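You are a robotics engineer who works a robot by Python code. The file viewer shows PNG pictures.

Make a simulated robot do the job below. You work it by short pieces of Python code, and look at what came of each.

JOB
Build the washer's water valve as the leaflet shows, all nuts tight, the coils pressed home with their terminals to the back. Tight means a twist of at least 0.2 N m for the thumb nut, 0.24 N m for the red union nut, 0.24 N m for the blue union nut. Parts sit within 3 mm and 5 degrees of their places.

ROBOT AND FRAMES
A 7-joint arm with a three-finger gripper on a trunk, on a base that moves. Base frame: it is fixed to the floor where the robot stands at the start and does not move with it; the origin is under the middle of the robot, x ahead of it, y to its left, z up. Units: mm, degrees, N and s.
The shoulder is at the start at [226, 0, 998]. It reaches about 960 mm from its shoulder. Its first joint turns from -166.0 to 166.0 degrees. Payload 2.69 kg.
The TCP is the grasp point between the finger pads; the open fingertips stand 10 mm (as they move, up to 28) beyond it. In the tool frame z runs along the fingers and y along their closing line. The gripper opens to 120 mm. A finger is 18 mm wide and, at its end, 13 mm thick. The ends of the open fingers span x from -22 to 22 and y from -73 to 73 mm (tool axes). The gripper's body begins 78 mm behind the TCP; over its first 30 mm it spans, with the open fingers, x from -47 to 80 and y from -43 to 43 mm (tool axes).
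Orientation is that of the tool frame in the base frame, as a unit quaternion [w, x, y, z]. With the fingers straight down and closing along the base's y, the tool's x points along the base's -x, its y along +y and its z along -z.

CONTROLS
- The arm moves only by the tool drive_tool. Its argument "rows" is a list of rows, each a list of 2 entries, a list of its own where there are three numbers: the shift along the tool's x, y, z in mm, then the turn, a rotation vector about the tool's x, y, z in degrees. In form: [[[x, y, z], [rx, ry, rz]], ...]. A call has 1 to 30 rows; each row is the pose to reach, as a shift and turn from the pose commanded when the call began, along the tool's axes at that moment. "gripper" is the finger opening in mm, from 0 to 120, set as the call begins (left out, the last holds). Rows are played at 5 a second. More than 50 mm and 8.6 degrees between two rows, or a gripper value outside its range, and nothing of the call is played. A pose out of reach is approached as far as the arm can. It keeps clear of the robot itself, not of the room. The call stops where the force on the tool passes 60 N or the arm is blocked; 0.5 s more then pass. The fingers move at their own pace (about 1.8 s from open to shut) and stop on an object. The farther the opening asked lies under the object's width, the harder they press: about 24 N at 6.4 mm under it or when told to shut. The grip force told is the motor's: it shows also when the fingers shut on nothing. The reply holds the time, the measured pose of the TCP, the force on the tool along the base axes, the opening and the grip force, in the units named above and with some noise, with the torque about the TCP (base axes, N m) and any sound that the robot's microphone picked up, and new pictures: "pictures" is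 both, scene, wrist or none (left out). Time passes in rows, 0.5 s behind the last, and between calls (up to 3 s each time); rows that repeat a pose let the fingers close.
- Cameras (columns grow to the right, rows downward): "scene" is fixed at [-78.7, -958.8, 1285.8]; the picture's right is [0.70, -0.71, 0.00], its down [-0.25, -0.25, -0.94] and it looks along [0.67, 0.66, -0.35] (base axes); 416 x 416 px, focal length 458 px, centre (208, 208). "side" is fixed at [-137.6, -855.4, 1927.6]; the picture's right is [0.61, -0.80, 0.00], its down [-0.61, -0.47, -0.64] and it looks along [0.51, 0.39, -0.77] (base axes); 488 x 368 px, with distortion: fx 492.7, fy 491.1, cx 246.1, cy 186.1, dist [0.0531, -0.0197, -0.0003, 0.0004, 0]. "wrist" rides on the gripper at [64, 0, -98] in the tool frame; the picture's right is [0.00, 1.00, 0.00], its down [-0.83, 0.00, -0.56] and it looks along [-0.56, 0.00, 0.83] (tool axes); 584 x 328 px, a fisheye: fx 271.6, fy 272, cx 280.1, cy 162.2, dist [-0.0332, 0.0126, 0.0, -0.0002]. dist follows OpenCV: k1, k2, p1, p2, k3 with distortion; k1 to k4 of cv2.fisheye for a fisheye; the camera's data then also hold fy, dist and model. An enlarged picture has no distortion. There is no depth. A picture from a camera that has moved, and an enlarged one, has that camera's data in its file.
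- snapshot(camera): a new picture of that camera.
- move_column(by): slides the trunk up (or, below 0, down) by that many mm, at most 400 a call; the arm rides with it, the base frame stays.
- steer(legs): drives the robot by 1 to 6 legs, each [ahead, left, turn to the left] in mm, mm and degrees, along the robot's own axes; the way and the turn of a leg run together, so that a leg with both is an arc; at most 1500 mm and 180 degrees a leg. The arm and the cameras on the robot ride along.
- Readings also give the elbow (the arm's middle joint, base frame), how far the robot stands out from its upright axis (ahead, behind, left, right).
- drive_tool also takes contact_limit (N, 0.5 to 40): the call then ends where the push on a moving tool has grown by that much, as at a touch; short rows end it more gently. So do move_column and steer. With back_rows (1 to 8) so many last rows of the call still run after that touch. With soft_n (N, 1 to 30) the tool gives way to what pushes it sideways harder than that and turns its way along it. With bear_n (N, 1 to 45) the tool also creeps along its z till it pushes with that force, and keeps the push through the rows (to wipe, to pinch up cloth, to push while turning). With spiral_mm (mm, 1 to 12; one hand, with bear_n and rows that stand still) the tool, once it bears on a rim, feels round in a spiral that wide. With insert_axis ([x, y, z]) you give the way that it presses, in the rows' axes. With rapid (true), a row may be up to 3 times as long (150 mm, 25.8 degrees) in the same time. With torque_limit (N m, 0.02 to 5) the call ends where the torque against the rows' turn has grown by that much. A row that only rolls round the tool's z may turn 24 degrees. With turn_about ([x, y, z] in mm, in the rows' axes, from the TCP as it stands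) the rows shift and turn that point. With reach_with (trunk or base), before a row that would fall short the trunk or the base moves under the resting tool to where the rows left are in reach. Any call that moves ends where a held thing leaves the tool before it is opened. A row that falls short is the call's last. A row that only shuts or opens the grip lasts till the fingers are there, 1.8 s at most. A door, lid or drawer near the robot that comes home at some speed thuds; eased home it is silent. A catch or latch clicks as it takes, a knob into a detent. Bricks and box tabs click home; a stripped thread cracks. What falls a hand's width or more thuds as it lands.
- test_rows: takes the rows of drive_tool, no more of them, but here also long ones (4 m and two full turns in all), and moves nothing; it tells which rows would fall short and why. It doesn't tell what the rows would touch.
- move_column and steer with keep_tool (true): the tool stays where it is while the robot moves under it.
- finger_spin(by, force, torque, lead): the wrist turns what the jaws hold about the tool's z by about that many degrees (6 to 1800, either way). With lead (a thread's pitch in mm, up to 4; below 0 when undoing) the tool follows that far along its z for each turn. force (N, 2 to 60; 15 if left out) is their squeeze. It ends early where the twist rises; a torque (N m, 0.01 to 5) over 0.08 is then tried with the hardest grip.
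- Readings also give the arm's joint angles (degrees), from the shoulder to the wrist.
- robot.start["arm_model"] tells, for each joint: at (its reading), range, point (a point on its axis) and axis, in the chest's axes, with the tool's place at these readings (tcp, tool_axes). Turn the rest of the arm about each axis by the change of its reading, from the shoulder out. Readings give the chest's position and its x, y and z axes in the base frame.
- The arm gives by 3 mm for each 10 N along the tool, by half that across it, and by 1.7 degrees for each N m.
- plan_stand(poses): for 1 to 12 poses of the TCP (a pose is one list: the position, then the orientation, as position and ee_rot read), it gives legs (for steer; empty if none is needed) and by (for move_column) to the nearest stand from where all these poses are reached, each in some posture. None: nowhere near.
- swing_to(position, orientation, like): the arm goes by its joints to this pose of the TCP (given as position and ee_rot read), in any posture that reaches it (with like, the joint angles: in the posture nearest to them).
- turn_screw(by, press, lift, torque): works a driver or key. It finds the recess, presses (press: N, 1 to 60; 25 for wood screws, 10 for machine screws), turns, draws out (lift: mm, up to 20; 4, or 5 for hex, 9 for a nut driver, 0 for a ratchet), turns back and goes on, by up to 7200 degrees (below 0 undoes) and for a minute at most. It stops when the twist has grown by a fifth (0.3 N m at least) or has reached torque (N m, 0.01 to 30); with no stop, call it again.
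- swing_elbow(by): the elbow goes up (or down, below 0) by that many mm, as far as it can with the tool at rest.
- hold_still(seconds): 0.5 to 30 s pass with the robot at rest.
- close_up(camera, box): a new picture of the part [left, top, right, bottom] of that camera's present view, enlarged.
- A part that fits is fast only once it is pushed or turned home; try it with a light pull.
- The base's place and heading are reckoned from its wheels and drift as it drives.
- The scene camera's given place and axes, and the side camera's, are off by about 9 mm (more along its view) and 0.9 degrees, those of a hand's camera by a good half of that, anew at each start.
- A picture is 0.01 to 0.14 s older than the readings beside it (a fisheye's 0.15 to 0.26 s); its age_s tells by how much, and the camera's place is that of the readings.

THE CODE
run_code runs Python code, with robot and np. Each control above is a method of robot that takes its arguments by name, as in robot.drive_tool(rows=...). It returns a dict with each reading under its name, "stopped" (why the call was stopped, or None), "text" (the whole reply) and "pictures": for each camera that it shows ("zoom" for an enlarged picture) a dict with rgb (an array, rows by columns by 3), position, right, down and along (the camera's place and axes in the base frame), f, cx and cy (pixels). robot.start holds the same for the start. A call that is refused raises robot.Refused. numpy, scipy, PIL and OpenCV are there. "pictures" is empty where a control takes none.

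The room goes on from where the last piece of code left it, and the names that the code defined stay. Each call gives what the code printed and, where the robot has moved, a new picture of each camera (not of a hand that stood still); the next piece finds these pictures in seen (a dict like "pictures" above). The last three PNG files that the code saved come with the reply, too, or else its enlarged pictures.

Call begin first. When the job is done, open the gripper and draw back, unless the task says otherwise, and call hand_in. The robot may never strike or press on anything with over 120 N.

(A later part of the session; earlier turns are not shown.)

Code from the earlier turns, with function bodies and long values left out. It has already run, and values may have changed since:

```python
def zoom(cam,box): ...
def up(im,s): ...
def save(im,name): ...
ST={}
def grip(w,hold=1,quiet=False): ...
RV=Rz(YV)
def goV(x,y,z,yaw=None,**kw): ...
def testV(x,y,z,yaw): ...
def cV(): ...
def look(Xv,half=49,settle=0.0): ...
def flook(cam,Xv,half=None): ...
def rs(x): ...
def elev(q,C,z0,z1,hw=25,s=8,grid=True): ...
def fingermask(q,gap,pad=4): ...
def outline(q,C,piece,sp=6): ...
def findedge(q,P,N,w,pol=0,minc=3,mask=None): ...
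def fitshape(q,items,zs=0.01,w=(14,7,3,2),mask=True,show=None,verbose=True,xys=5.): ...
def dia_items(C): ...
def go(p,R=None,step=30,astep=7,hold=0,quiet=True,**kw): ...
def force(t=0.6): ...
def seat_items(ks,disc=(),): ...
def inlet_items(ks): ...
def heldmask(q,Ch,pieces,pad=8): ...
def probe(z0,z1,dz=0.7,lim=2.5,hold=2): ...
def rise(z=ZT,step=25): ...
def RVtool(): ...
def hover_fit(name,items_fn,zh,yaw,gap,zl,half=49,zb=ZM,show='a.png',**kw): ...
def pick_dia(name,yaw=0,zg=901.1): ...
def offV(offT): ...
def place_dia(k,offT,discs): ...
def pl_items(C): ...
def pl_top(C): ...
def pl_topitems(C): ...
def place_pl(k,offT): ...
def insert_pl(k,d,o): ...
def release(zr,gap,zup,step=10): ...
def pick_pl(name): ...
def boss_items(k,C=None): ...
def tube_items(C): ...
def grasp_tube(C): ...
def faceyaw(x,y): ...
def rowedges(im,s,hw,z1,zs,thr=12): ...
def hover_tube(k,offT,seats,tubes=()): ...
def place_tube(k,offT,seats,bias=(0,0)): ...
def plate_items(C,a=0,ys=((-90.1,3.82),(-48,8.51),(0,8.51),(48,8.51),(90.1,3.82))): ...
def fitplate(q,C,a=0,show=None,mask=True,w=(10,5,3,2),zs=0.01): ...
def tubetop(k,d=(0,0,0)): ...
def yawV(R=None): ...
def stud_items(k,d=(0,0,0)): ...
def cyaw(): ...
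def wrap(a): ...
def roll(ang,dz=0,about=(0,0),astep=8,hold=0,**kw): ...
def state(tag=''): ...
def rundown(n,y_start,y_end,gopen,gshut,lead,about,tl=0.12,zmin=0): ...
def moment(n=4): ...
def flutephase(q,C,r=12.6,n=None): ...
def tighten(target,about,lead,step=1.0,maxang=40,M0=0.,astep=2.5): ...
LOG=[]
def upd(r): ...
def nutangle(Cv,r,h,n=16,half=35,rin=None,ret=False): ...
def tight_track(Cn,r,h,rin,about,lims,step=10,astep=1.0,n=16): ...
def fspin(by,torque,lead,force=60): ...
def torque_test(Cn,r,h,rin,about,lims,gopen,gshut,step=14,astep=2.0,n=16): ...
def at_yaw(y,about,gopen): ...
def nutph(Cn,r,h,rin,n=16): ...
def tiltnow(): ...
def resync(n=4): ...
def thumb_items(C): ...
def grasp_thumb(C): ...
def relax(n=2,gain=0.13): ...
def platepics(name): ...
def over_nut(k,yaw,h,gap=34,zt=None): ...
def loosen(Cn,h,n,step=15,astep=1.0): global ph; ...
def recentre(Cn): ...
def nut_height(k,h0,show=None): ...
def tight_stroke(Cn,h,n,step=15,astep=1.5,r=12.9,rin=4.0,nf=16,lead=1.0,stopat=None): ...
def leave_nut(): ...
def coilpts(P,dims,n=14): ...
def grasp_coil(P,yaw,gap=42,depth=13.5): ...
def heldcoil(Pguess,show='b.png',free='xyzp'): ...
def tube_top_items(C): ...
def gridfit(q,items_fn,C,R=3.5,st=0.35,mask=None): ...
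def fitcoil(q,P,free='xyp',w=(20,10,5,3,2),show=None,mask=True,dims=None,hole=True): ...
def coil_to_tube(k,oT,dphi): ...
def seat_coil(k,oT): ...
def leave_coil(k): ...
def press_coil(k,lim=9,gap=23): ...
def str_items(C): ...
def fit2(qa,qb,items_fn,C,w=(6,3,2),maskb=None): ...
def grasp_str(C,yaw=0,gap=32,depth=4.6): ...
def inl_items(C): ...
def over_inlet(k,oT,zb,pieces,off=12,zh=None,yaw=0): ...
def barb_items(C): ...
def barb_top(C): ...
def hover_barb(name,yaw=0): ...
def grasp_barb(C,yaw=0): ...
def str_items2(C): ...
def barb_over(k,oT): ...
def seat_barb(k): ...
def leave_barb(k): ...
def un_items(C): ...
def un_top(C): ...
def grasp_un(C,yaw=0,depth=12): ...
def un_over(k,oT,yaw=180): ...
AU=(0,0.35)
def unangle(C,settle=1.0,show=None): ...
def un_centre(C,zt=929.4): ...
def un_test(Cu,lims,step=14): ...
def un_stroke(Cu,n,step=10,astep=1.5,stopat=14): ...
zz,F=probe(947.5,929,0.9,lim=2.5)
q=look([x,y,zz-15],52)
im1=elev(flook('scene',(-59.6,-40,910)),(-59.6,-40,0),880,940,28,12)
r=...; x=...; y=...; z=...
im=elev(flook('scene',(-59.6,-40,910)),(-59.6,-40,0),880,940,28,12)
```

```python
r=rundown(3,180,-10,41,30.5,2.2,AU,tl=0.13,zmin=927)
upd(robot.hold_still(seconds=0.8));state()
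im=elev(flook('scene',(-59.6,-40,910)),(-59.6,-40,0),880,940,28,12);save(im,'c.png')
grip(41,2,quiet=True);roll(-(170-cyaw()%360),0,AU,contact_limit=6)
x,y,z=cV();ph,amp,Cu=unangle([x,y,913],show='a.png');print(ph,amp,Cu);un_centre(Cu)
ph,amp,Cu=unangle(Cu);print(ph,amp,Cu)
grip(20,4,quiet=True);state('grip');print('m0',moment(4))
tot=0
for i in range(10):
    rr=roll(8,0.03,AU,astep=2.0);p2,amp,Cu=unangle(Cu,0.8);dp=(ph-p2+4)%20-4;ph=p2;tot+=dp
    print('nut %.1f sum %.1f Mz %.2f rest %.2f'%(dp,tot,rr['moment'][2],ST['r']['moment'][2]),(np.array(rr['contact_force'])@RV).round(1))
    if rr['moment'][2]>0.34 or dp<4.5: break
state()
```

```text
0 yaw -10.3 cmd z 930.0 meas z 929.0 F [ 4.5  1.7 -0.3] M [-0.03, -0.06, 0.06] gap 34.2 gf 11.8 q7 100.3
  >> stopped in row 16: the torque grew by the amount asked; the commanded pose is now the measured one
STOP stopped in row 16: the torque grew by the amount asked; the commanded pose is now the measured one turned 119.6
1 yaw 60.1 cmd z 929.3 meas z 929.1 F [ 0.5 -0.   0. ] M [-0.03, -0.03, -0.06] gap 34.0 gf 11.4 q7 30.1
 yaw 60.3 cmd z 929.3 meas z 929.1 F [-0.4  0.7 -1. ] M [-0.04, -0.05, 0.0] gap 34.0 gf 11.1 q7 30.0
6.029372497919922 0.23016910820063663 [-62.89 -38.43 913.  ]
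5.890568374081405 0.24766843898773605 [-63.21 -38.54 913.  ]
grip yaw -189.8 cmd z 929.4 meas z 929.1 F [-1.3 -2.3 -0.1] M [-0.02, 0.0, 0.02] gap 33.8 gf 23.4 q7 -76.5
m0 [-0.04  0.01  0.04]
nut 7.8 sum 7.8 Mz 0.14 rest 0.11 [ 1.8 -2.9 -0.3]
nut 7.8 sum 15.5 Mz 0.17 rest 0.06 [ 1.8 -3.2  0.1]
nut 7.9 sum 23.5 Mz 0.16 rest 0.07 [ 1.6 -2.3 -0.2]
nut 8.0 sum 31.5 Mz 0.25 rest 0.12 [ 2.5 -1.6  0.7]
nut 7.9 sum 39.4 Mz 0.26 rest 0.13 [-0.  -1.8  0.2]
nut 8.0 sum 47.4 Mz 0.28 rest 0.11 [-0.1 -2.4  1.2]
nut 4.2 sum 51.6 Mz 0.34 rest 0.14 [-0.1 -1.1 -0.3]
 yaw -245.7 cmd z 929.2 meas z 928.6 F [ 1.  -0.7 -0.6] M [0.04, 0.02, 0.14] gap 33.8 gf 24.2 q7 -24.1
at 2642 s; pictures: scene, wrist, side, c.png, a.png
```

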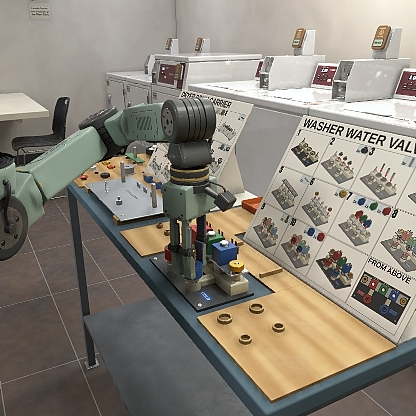

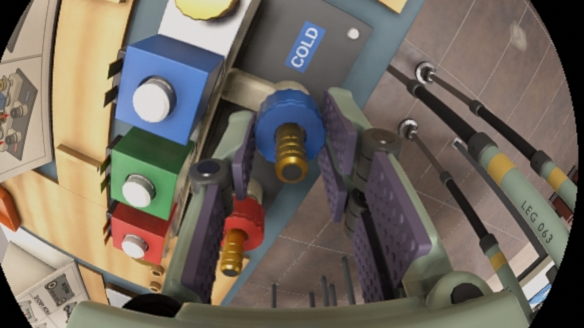

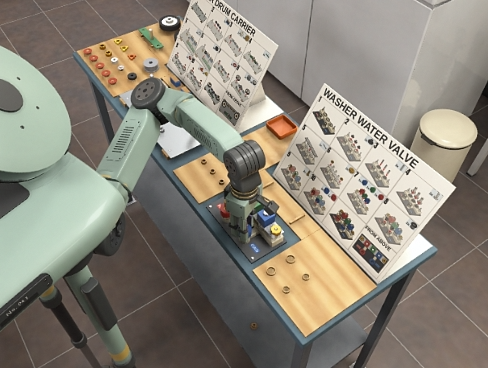

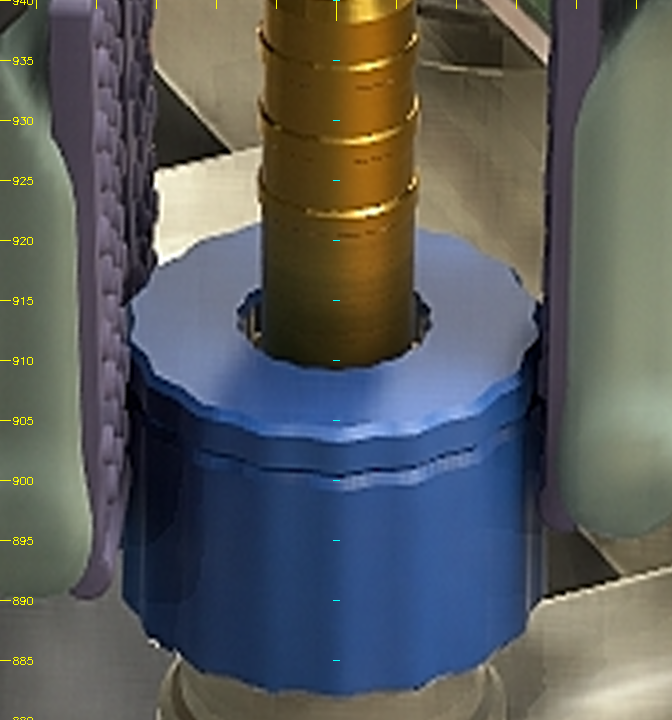

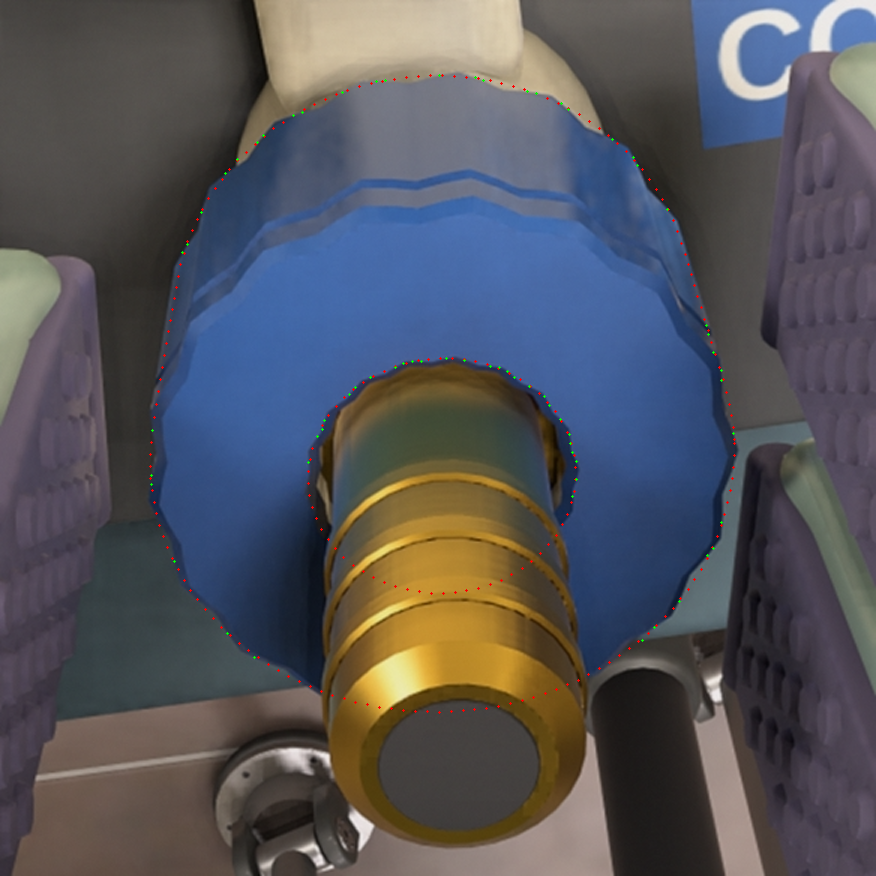

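```python
grip(41,2,quiet=True);roll(-(170-cyaw()%360),0,AU,contact_limit=6)
Cu=un_stroke(Cu,5,stopat=11)
Cu=un_test(Cu,[0.28,0.30,0.32],step=16)
```

```text
3.0/0.28 1.7/0.27 3.2/0.33 3.5/0.21 sum 11.5
 yaw -229.6 cmd z 929.4 meas z 928.4 F [-2.3  1.2 -0.5] M [0.0, 0.05, 0.21] gap 33.9 gf 23.9 q7 -39.2
limit 0.28 m0 0.09 hand 16.0 nut 3.4 no Mz 0.26 yaw 114
  >> stopped in row 6: the torque grew by the amount asked; the commanded pose is now the measured one
STOP stopped in row 6: the torque grew by the amount asked; the commanded pose is now the measured one turned 8.9
limit 0.30 m0 0.07 hand 8.9 nut 1.0 HIT Mz -0.11 yaw 105
  >> stopped in row 3: the torque grew by the amount asked; the commanded pose is now the measured one
STOP stopped in row 3: the torque grew by the amount asked; the commanded pose is now the measured one turned 1.7
limit 0.32 m0 -0.01 hand 1.7 nut 0.0 HIT Mz -0.14 yaw 103
at 2683 s; pictures: scene, wrist, side, 3013_zoom.png, 3016_zoom.png, 3024_zoom.png
```

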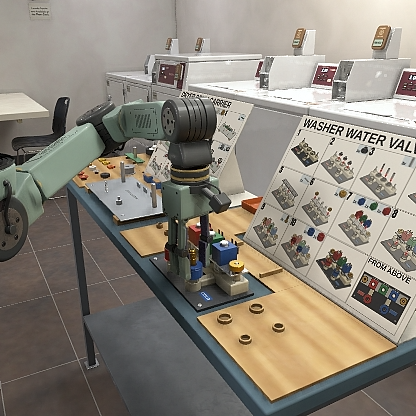

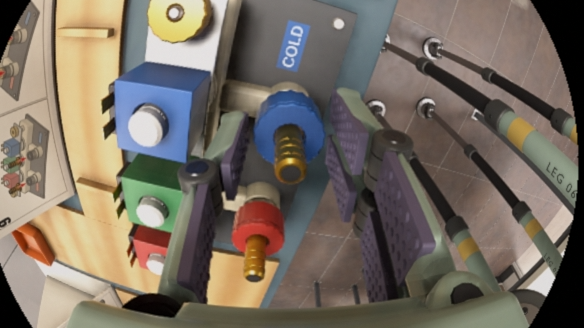

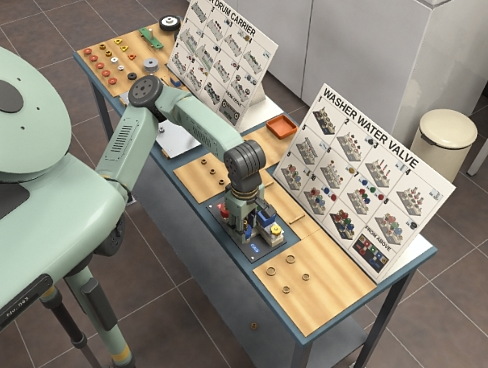

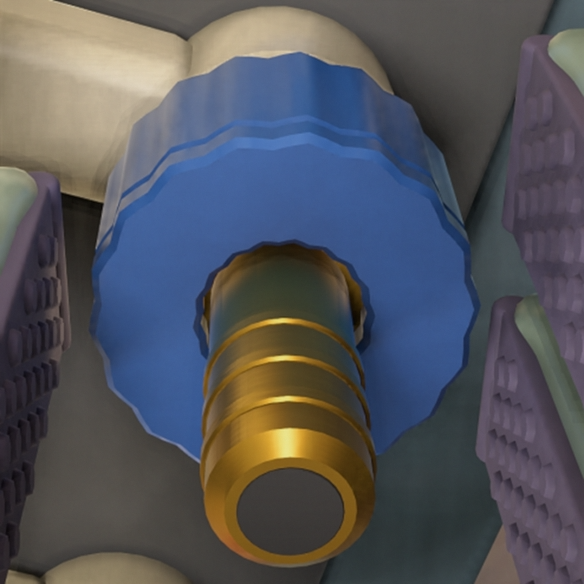

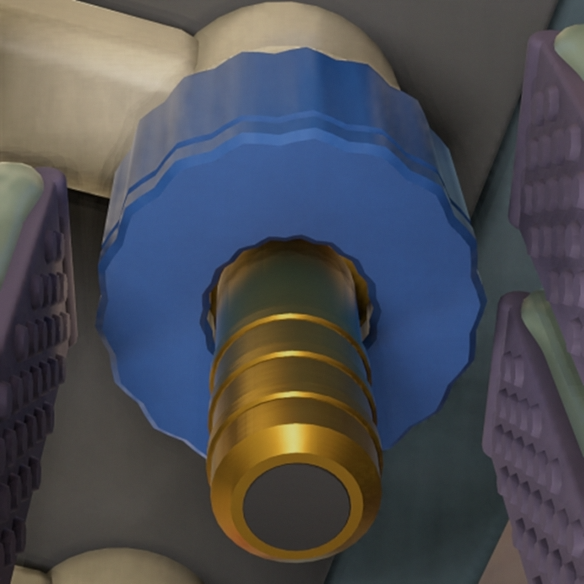

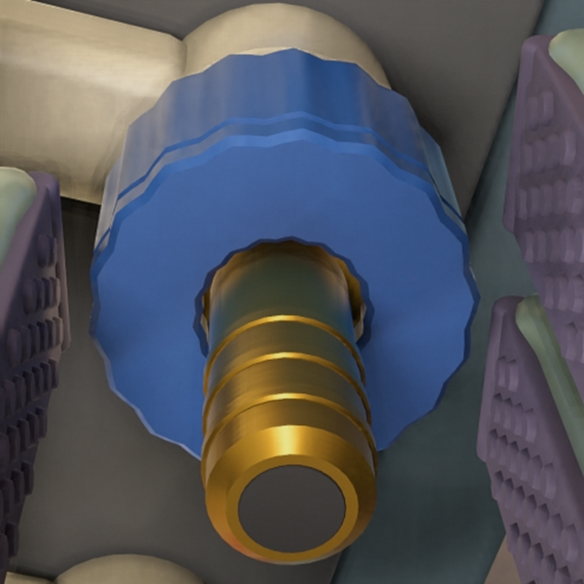

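```python
x,y,z=cV();goV(x,y,985,step=8,contact_limit=5);rise(1020);resync()
goV(10,0,1040,50,gripper=100);goV(25,0,1040,0);upd(robot.hold_still(seconds=1.2))
print([(l.get('clock'),t) for l in LOG for t in l['text'].split('\n') if 'heard' in t or 'thud' in t or 'crack' in t])
print('max force',max(np.linalg.norm(l['contact_force']) for l in LOG if 'contact_force' in l).round(1))
zt=zoom('wrist',[150,5,430,162]);save(up(zt['rgb'],2.6)[::-1,::-1],'a.png')
save(up(zoom('scene',[150,205,262,317])['rgb'],2.4),'b.png')
Ps=[]
for k in (1,0,-1):
    q=look([0,48*k,935],35);Ps.append(fitcoil(q,[-2,48*k+1,938.5,0],'xyp',w=(24,12,6,3,2),hole=False))
save(np.hstack([elev(flook('scene',(xx,yy,915)),(xx,yy,0),878,955,25,7) for xx,yy in ((-59.6,40),(-59.6,-40),(0,48),(0,-48),(0,-90))]),'c.png')
```

```text
resync [ 1.25  0.4  -0.12] [-0.44  0.21  0.38]
[(1890.1, 'heard: snap'), (1946.2, 'heard: snap'), (2007.8, 'heard: snap'), (2019.4, 'heard: pop'), (2037.0, 'heard: snap')]
max force 12.3
coil [ -2.02  49.29 938.5    0.03  16.87  16.     8.56] n 42 inl 1.0
coil [ -2.07   1.17 938.5    0.1   16.87  16.     8.56] n 49 inl 0.77
coil [ -2.21 -46.66 938.5   -0.69  16.87  16.     8.56] n 40 inl 0.74
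at 2694 s; pictures: scene, wrist, side, a.png, b.png, c.png
```

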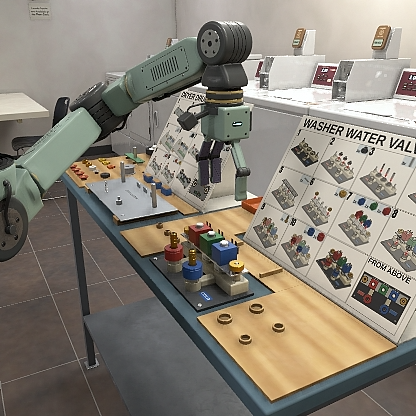

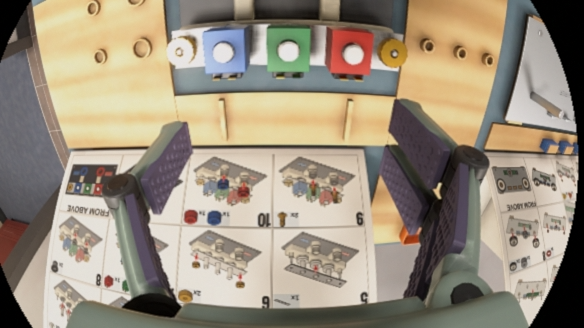

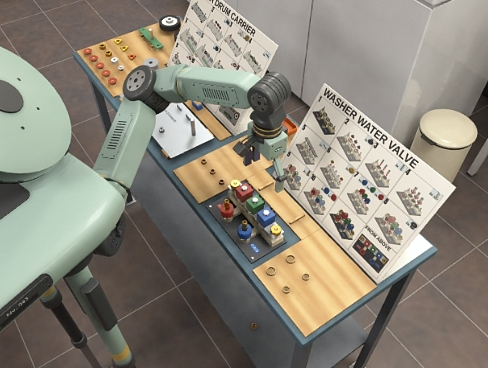

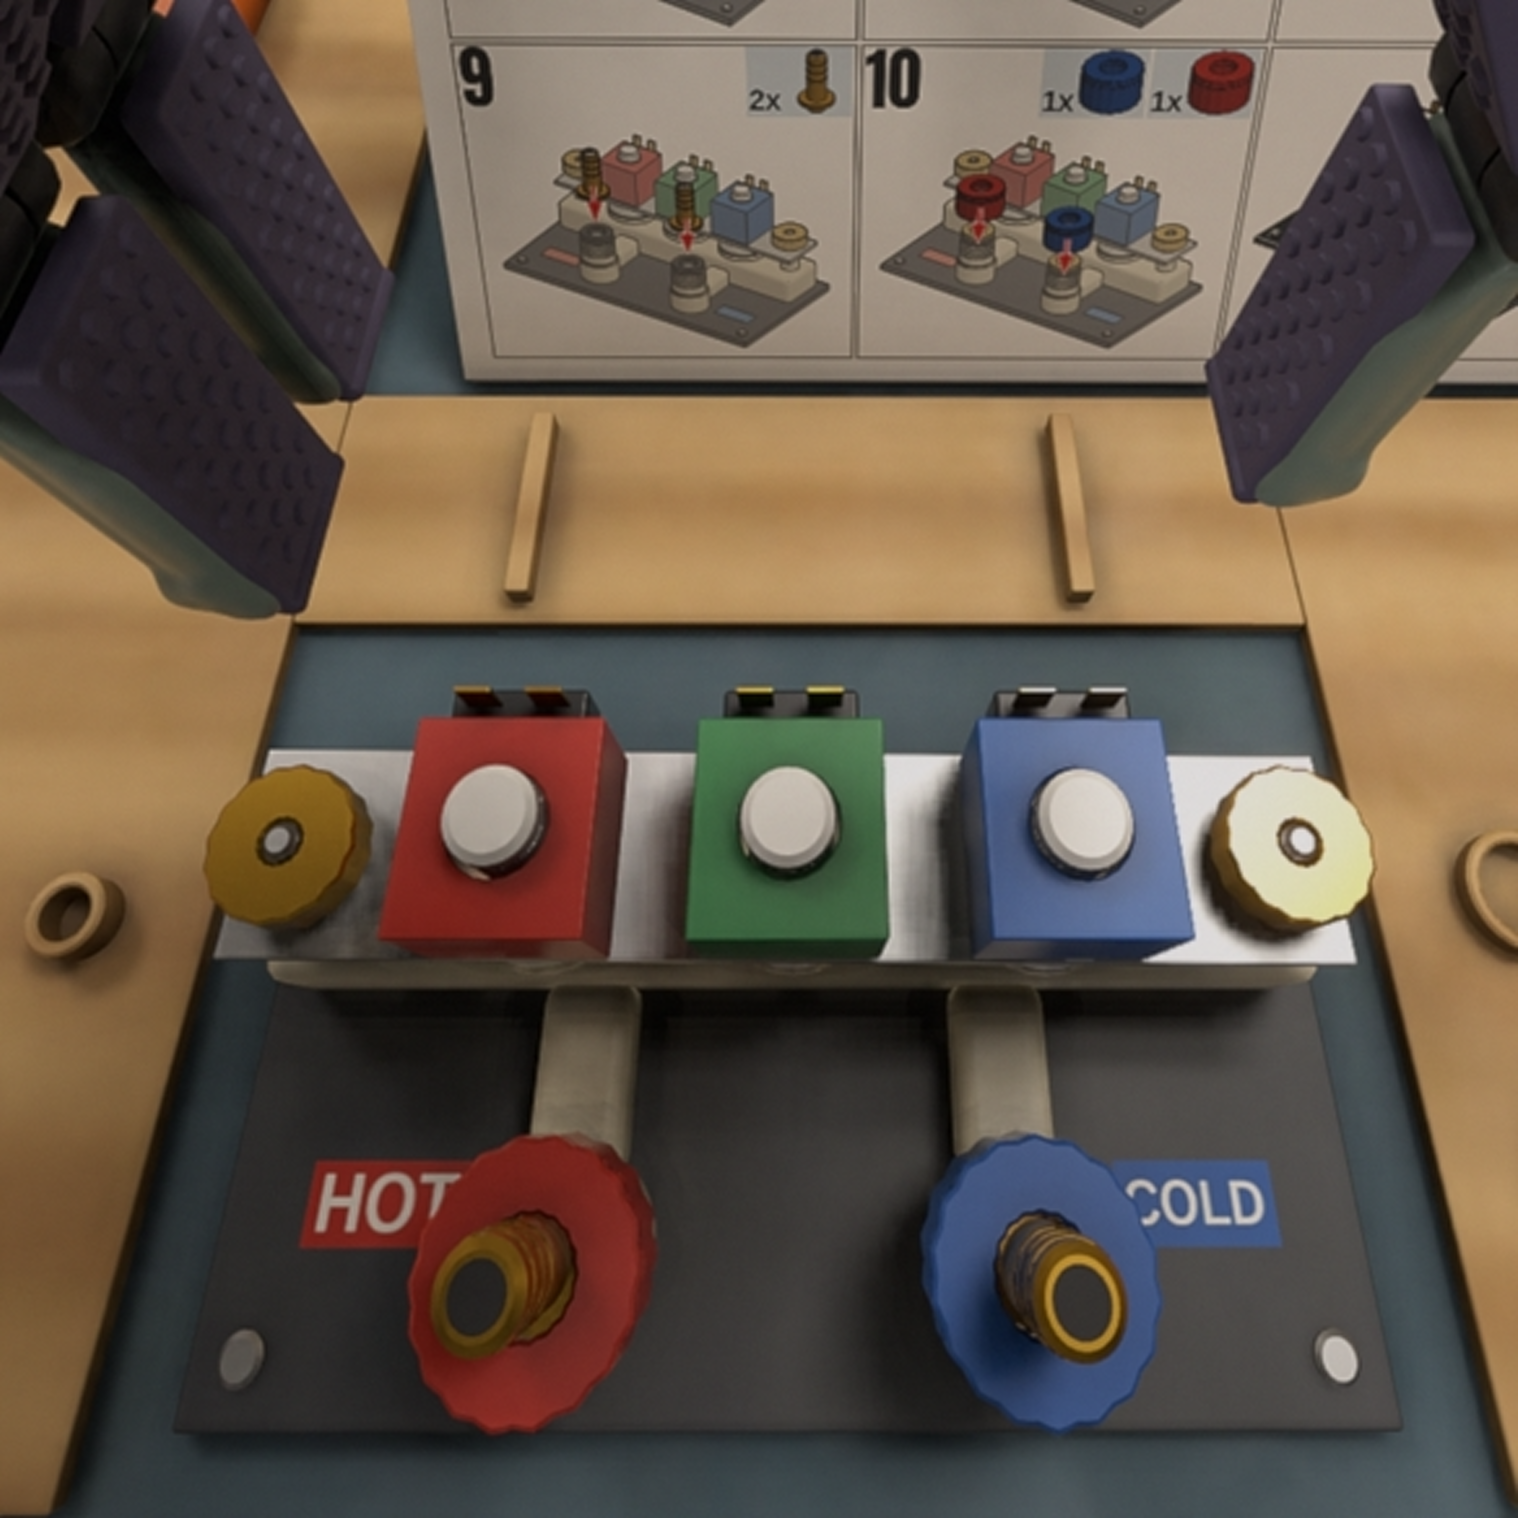

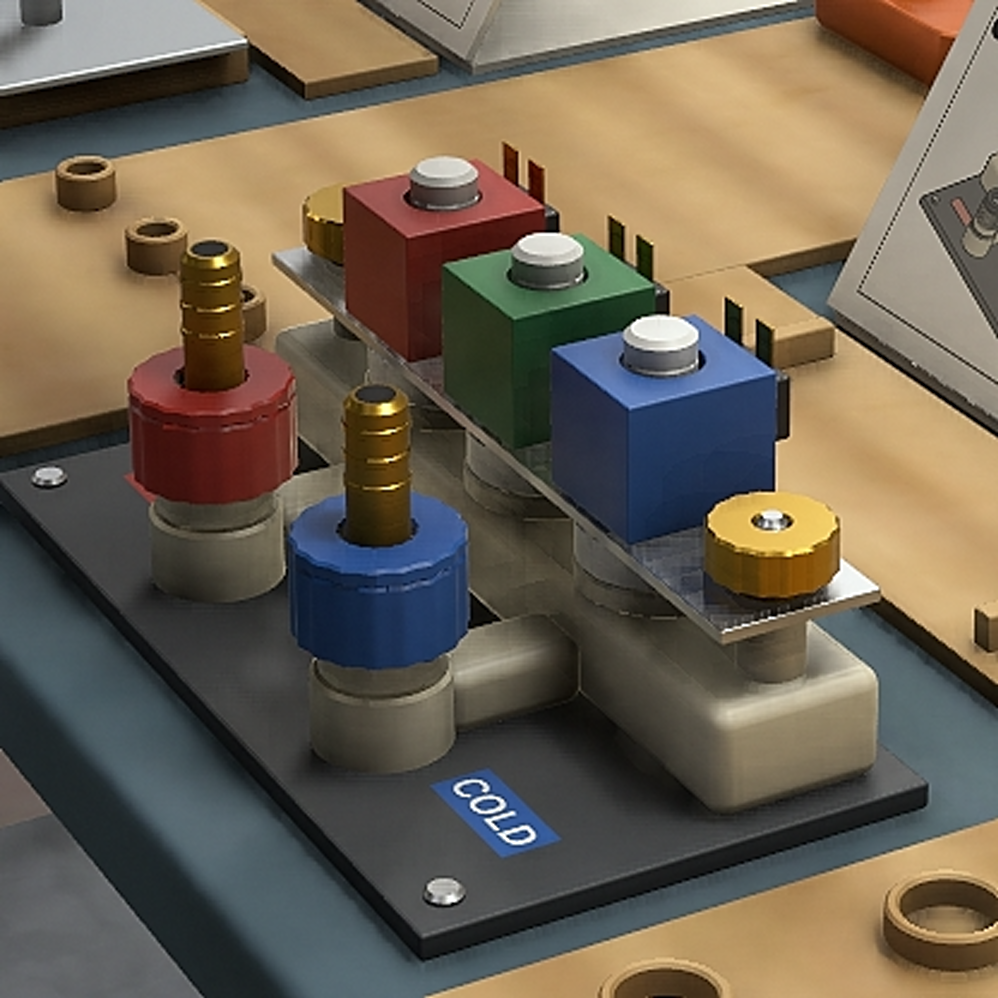

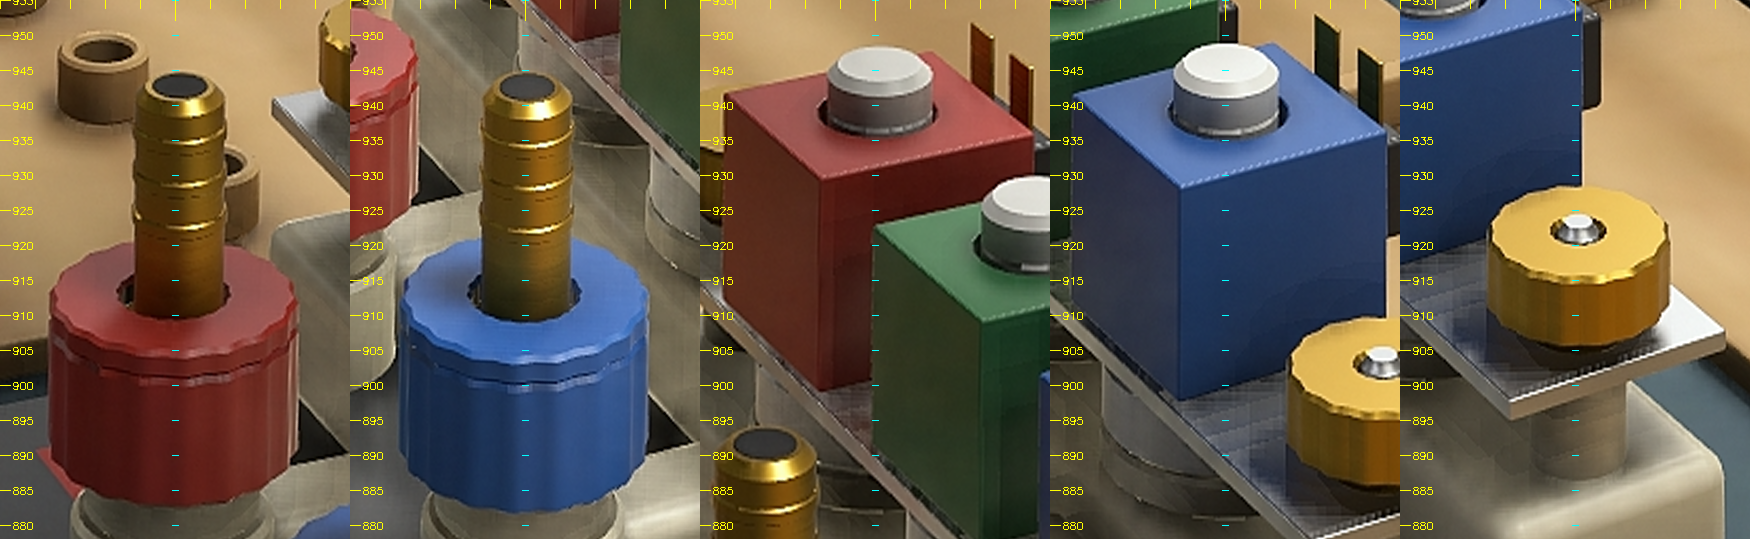

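```python
print(testV(-110,0,1140,0))
goV(10,0,1110,0,gripper=120);goV(-110,0,1140,0,contact_limit=10);r=upd(robot.hold_still(seconds=3));state()
s1=robot.snapshot(camera='side')['pictures']['side']['rgb'];s2=robot.snapshot(camera='scene')['pictures']['scene']['rgb']
P0=robot.start['pictures']
save(np.hstack([up(P0['side']['rgb'],1.7),up(s1,1.7)]),'a.png');save(np.hstack([up(P0['scene']['rgb'],2),up(s2,2)]),'b.png')
```

```text
every row is in reach
 yaw -0.2 cmd z 1140.0 meas z 1138.8 F [-0.3  0.   0.3] M [-0.02, 0.01, -0.01] gap 120.0 gf 0.0 q7 94.8
at 2704 s; pictures: scene, wrist, side, a.png, b.png
```

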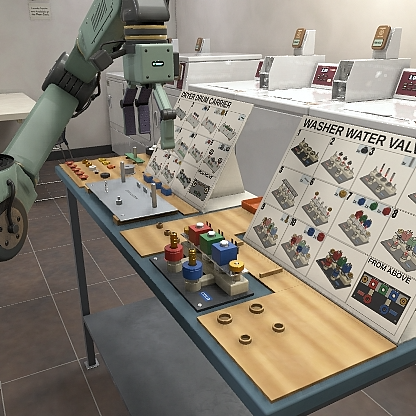

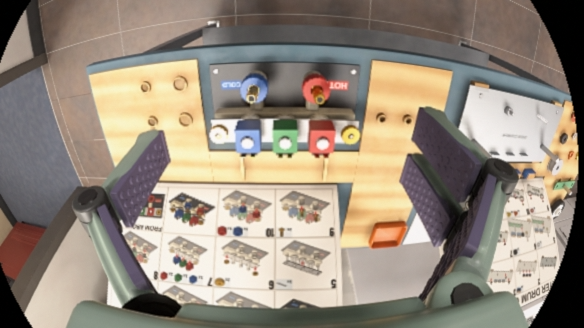

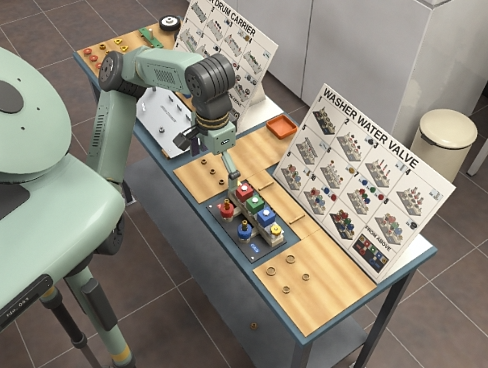

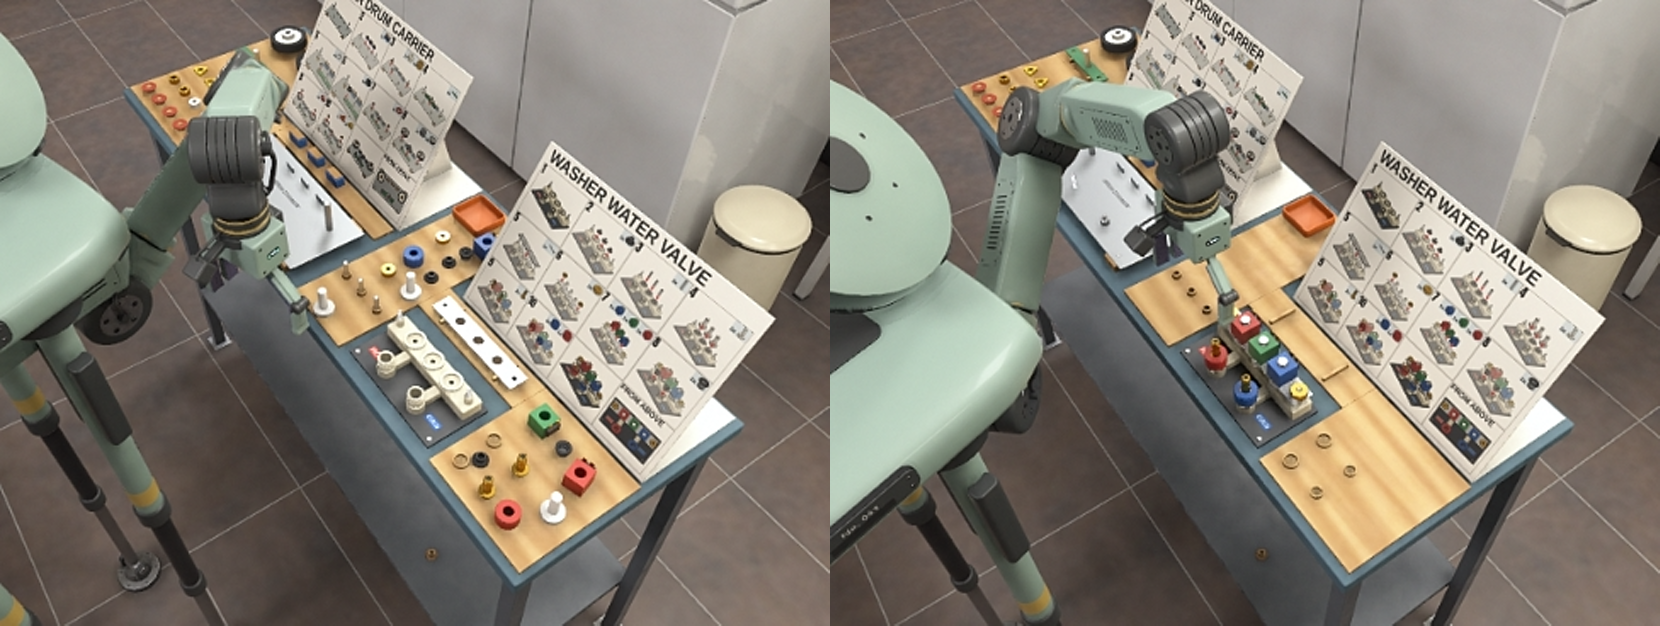

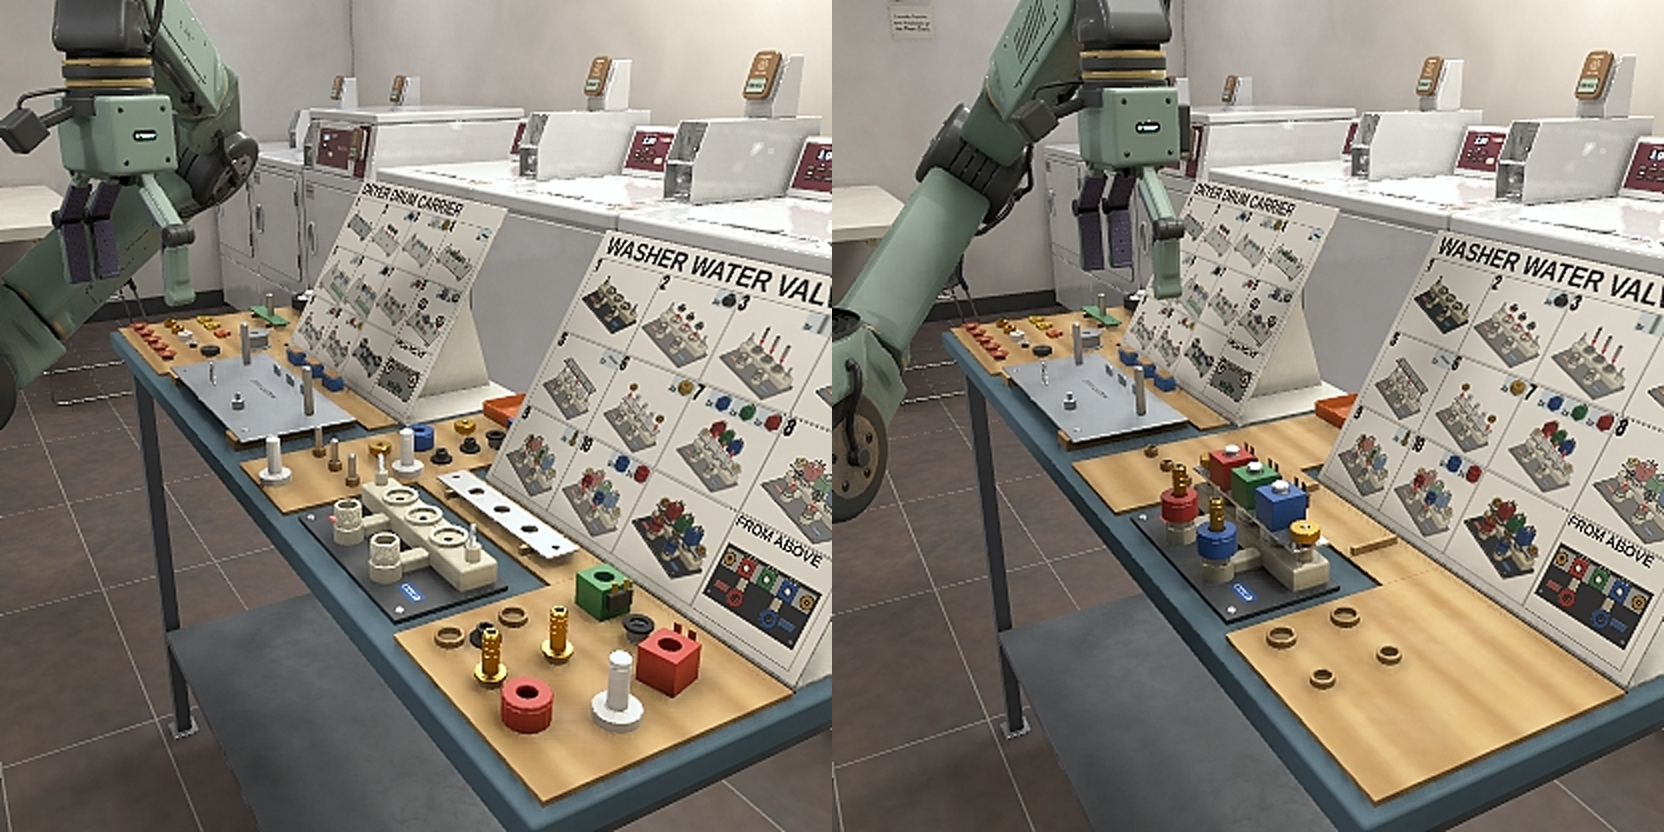

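Request:
hand_in()

```text
Handed in.
```

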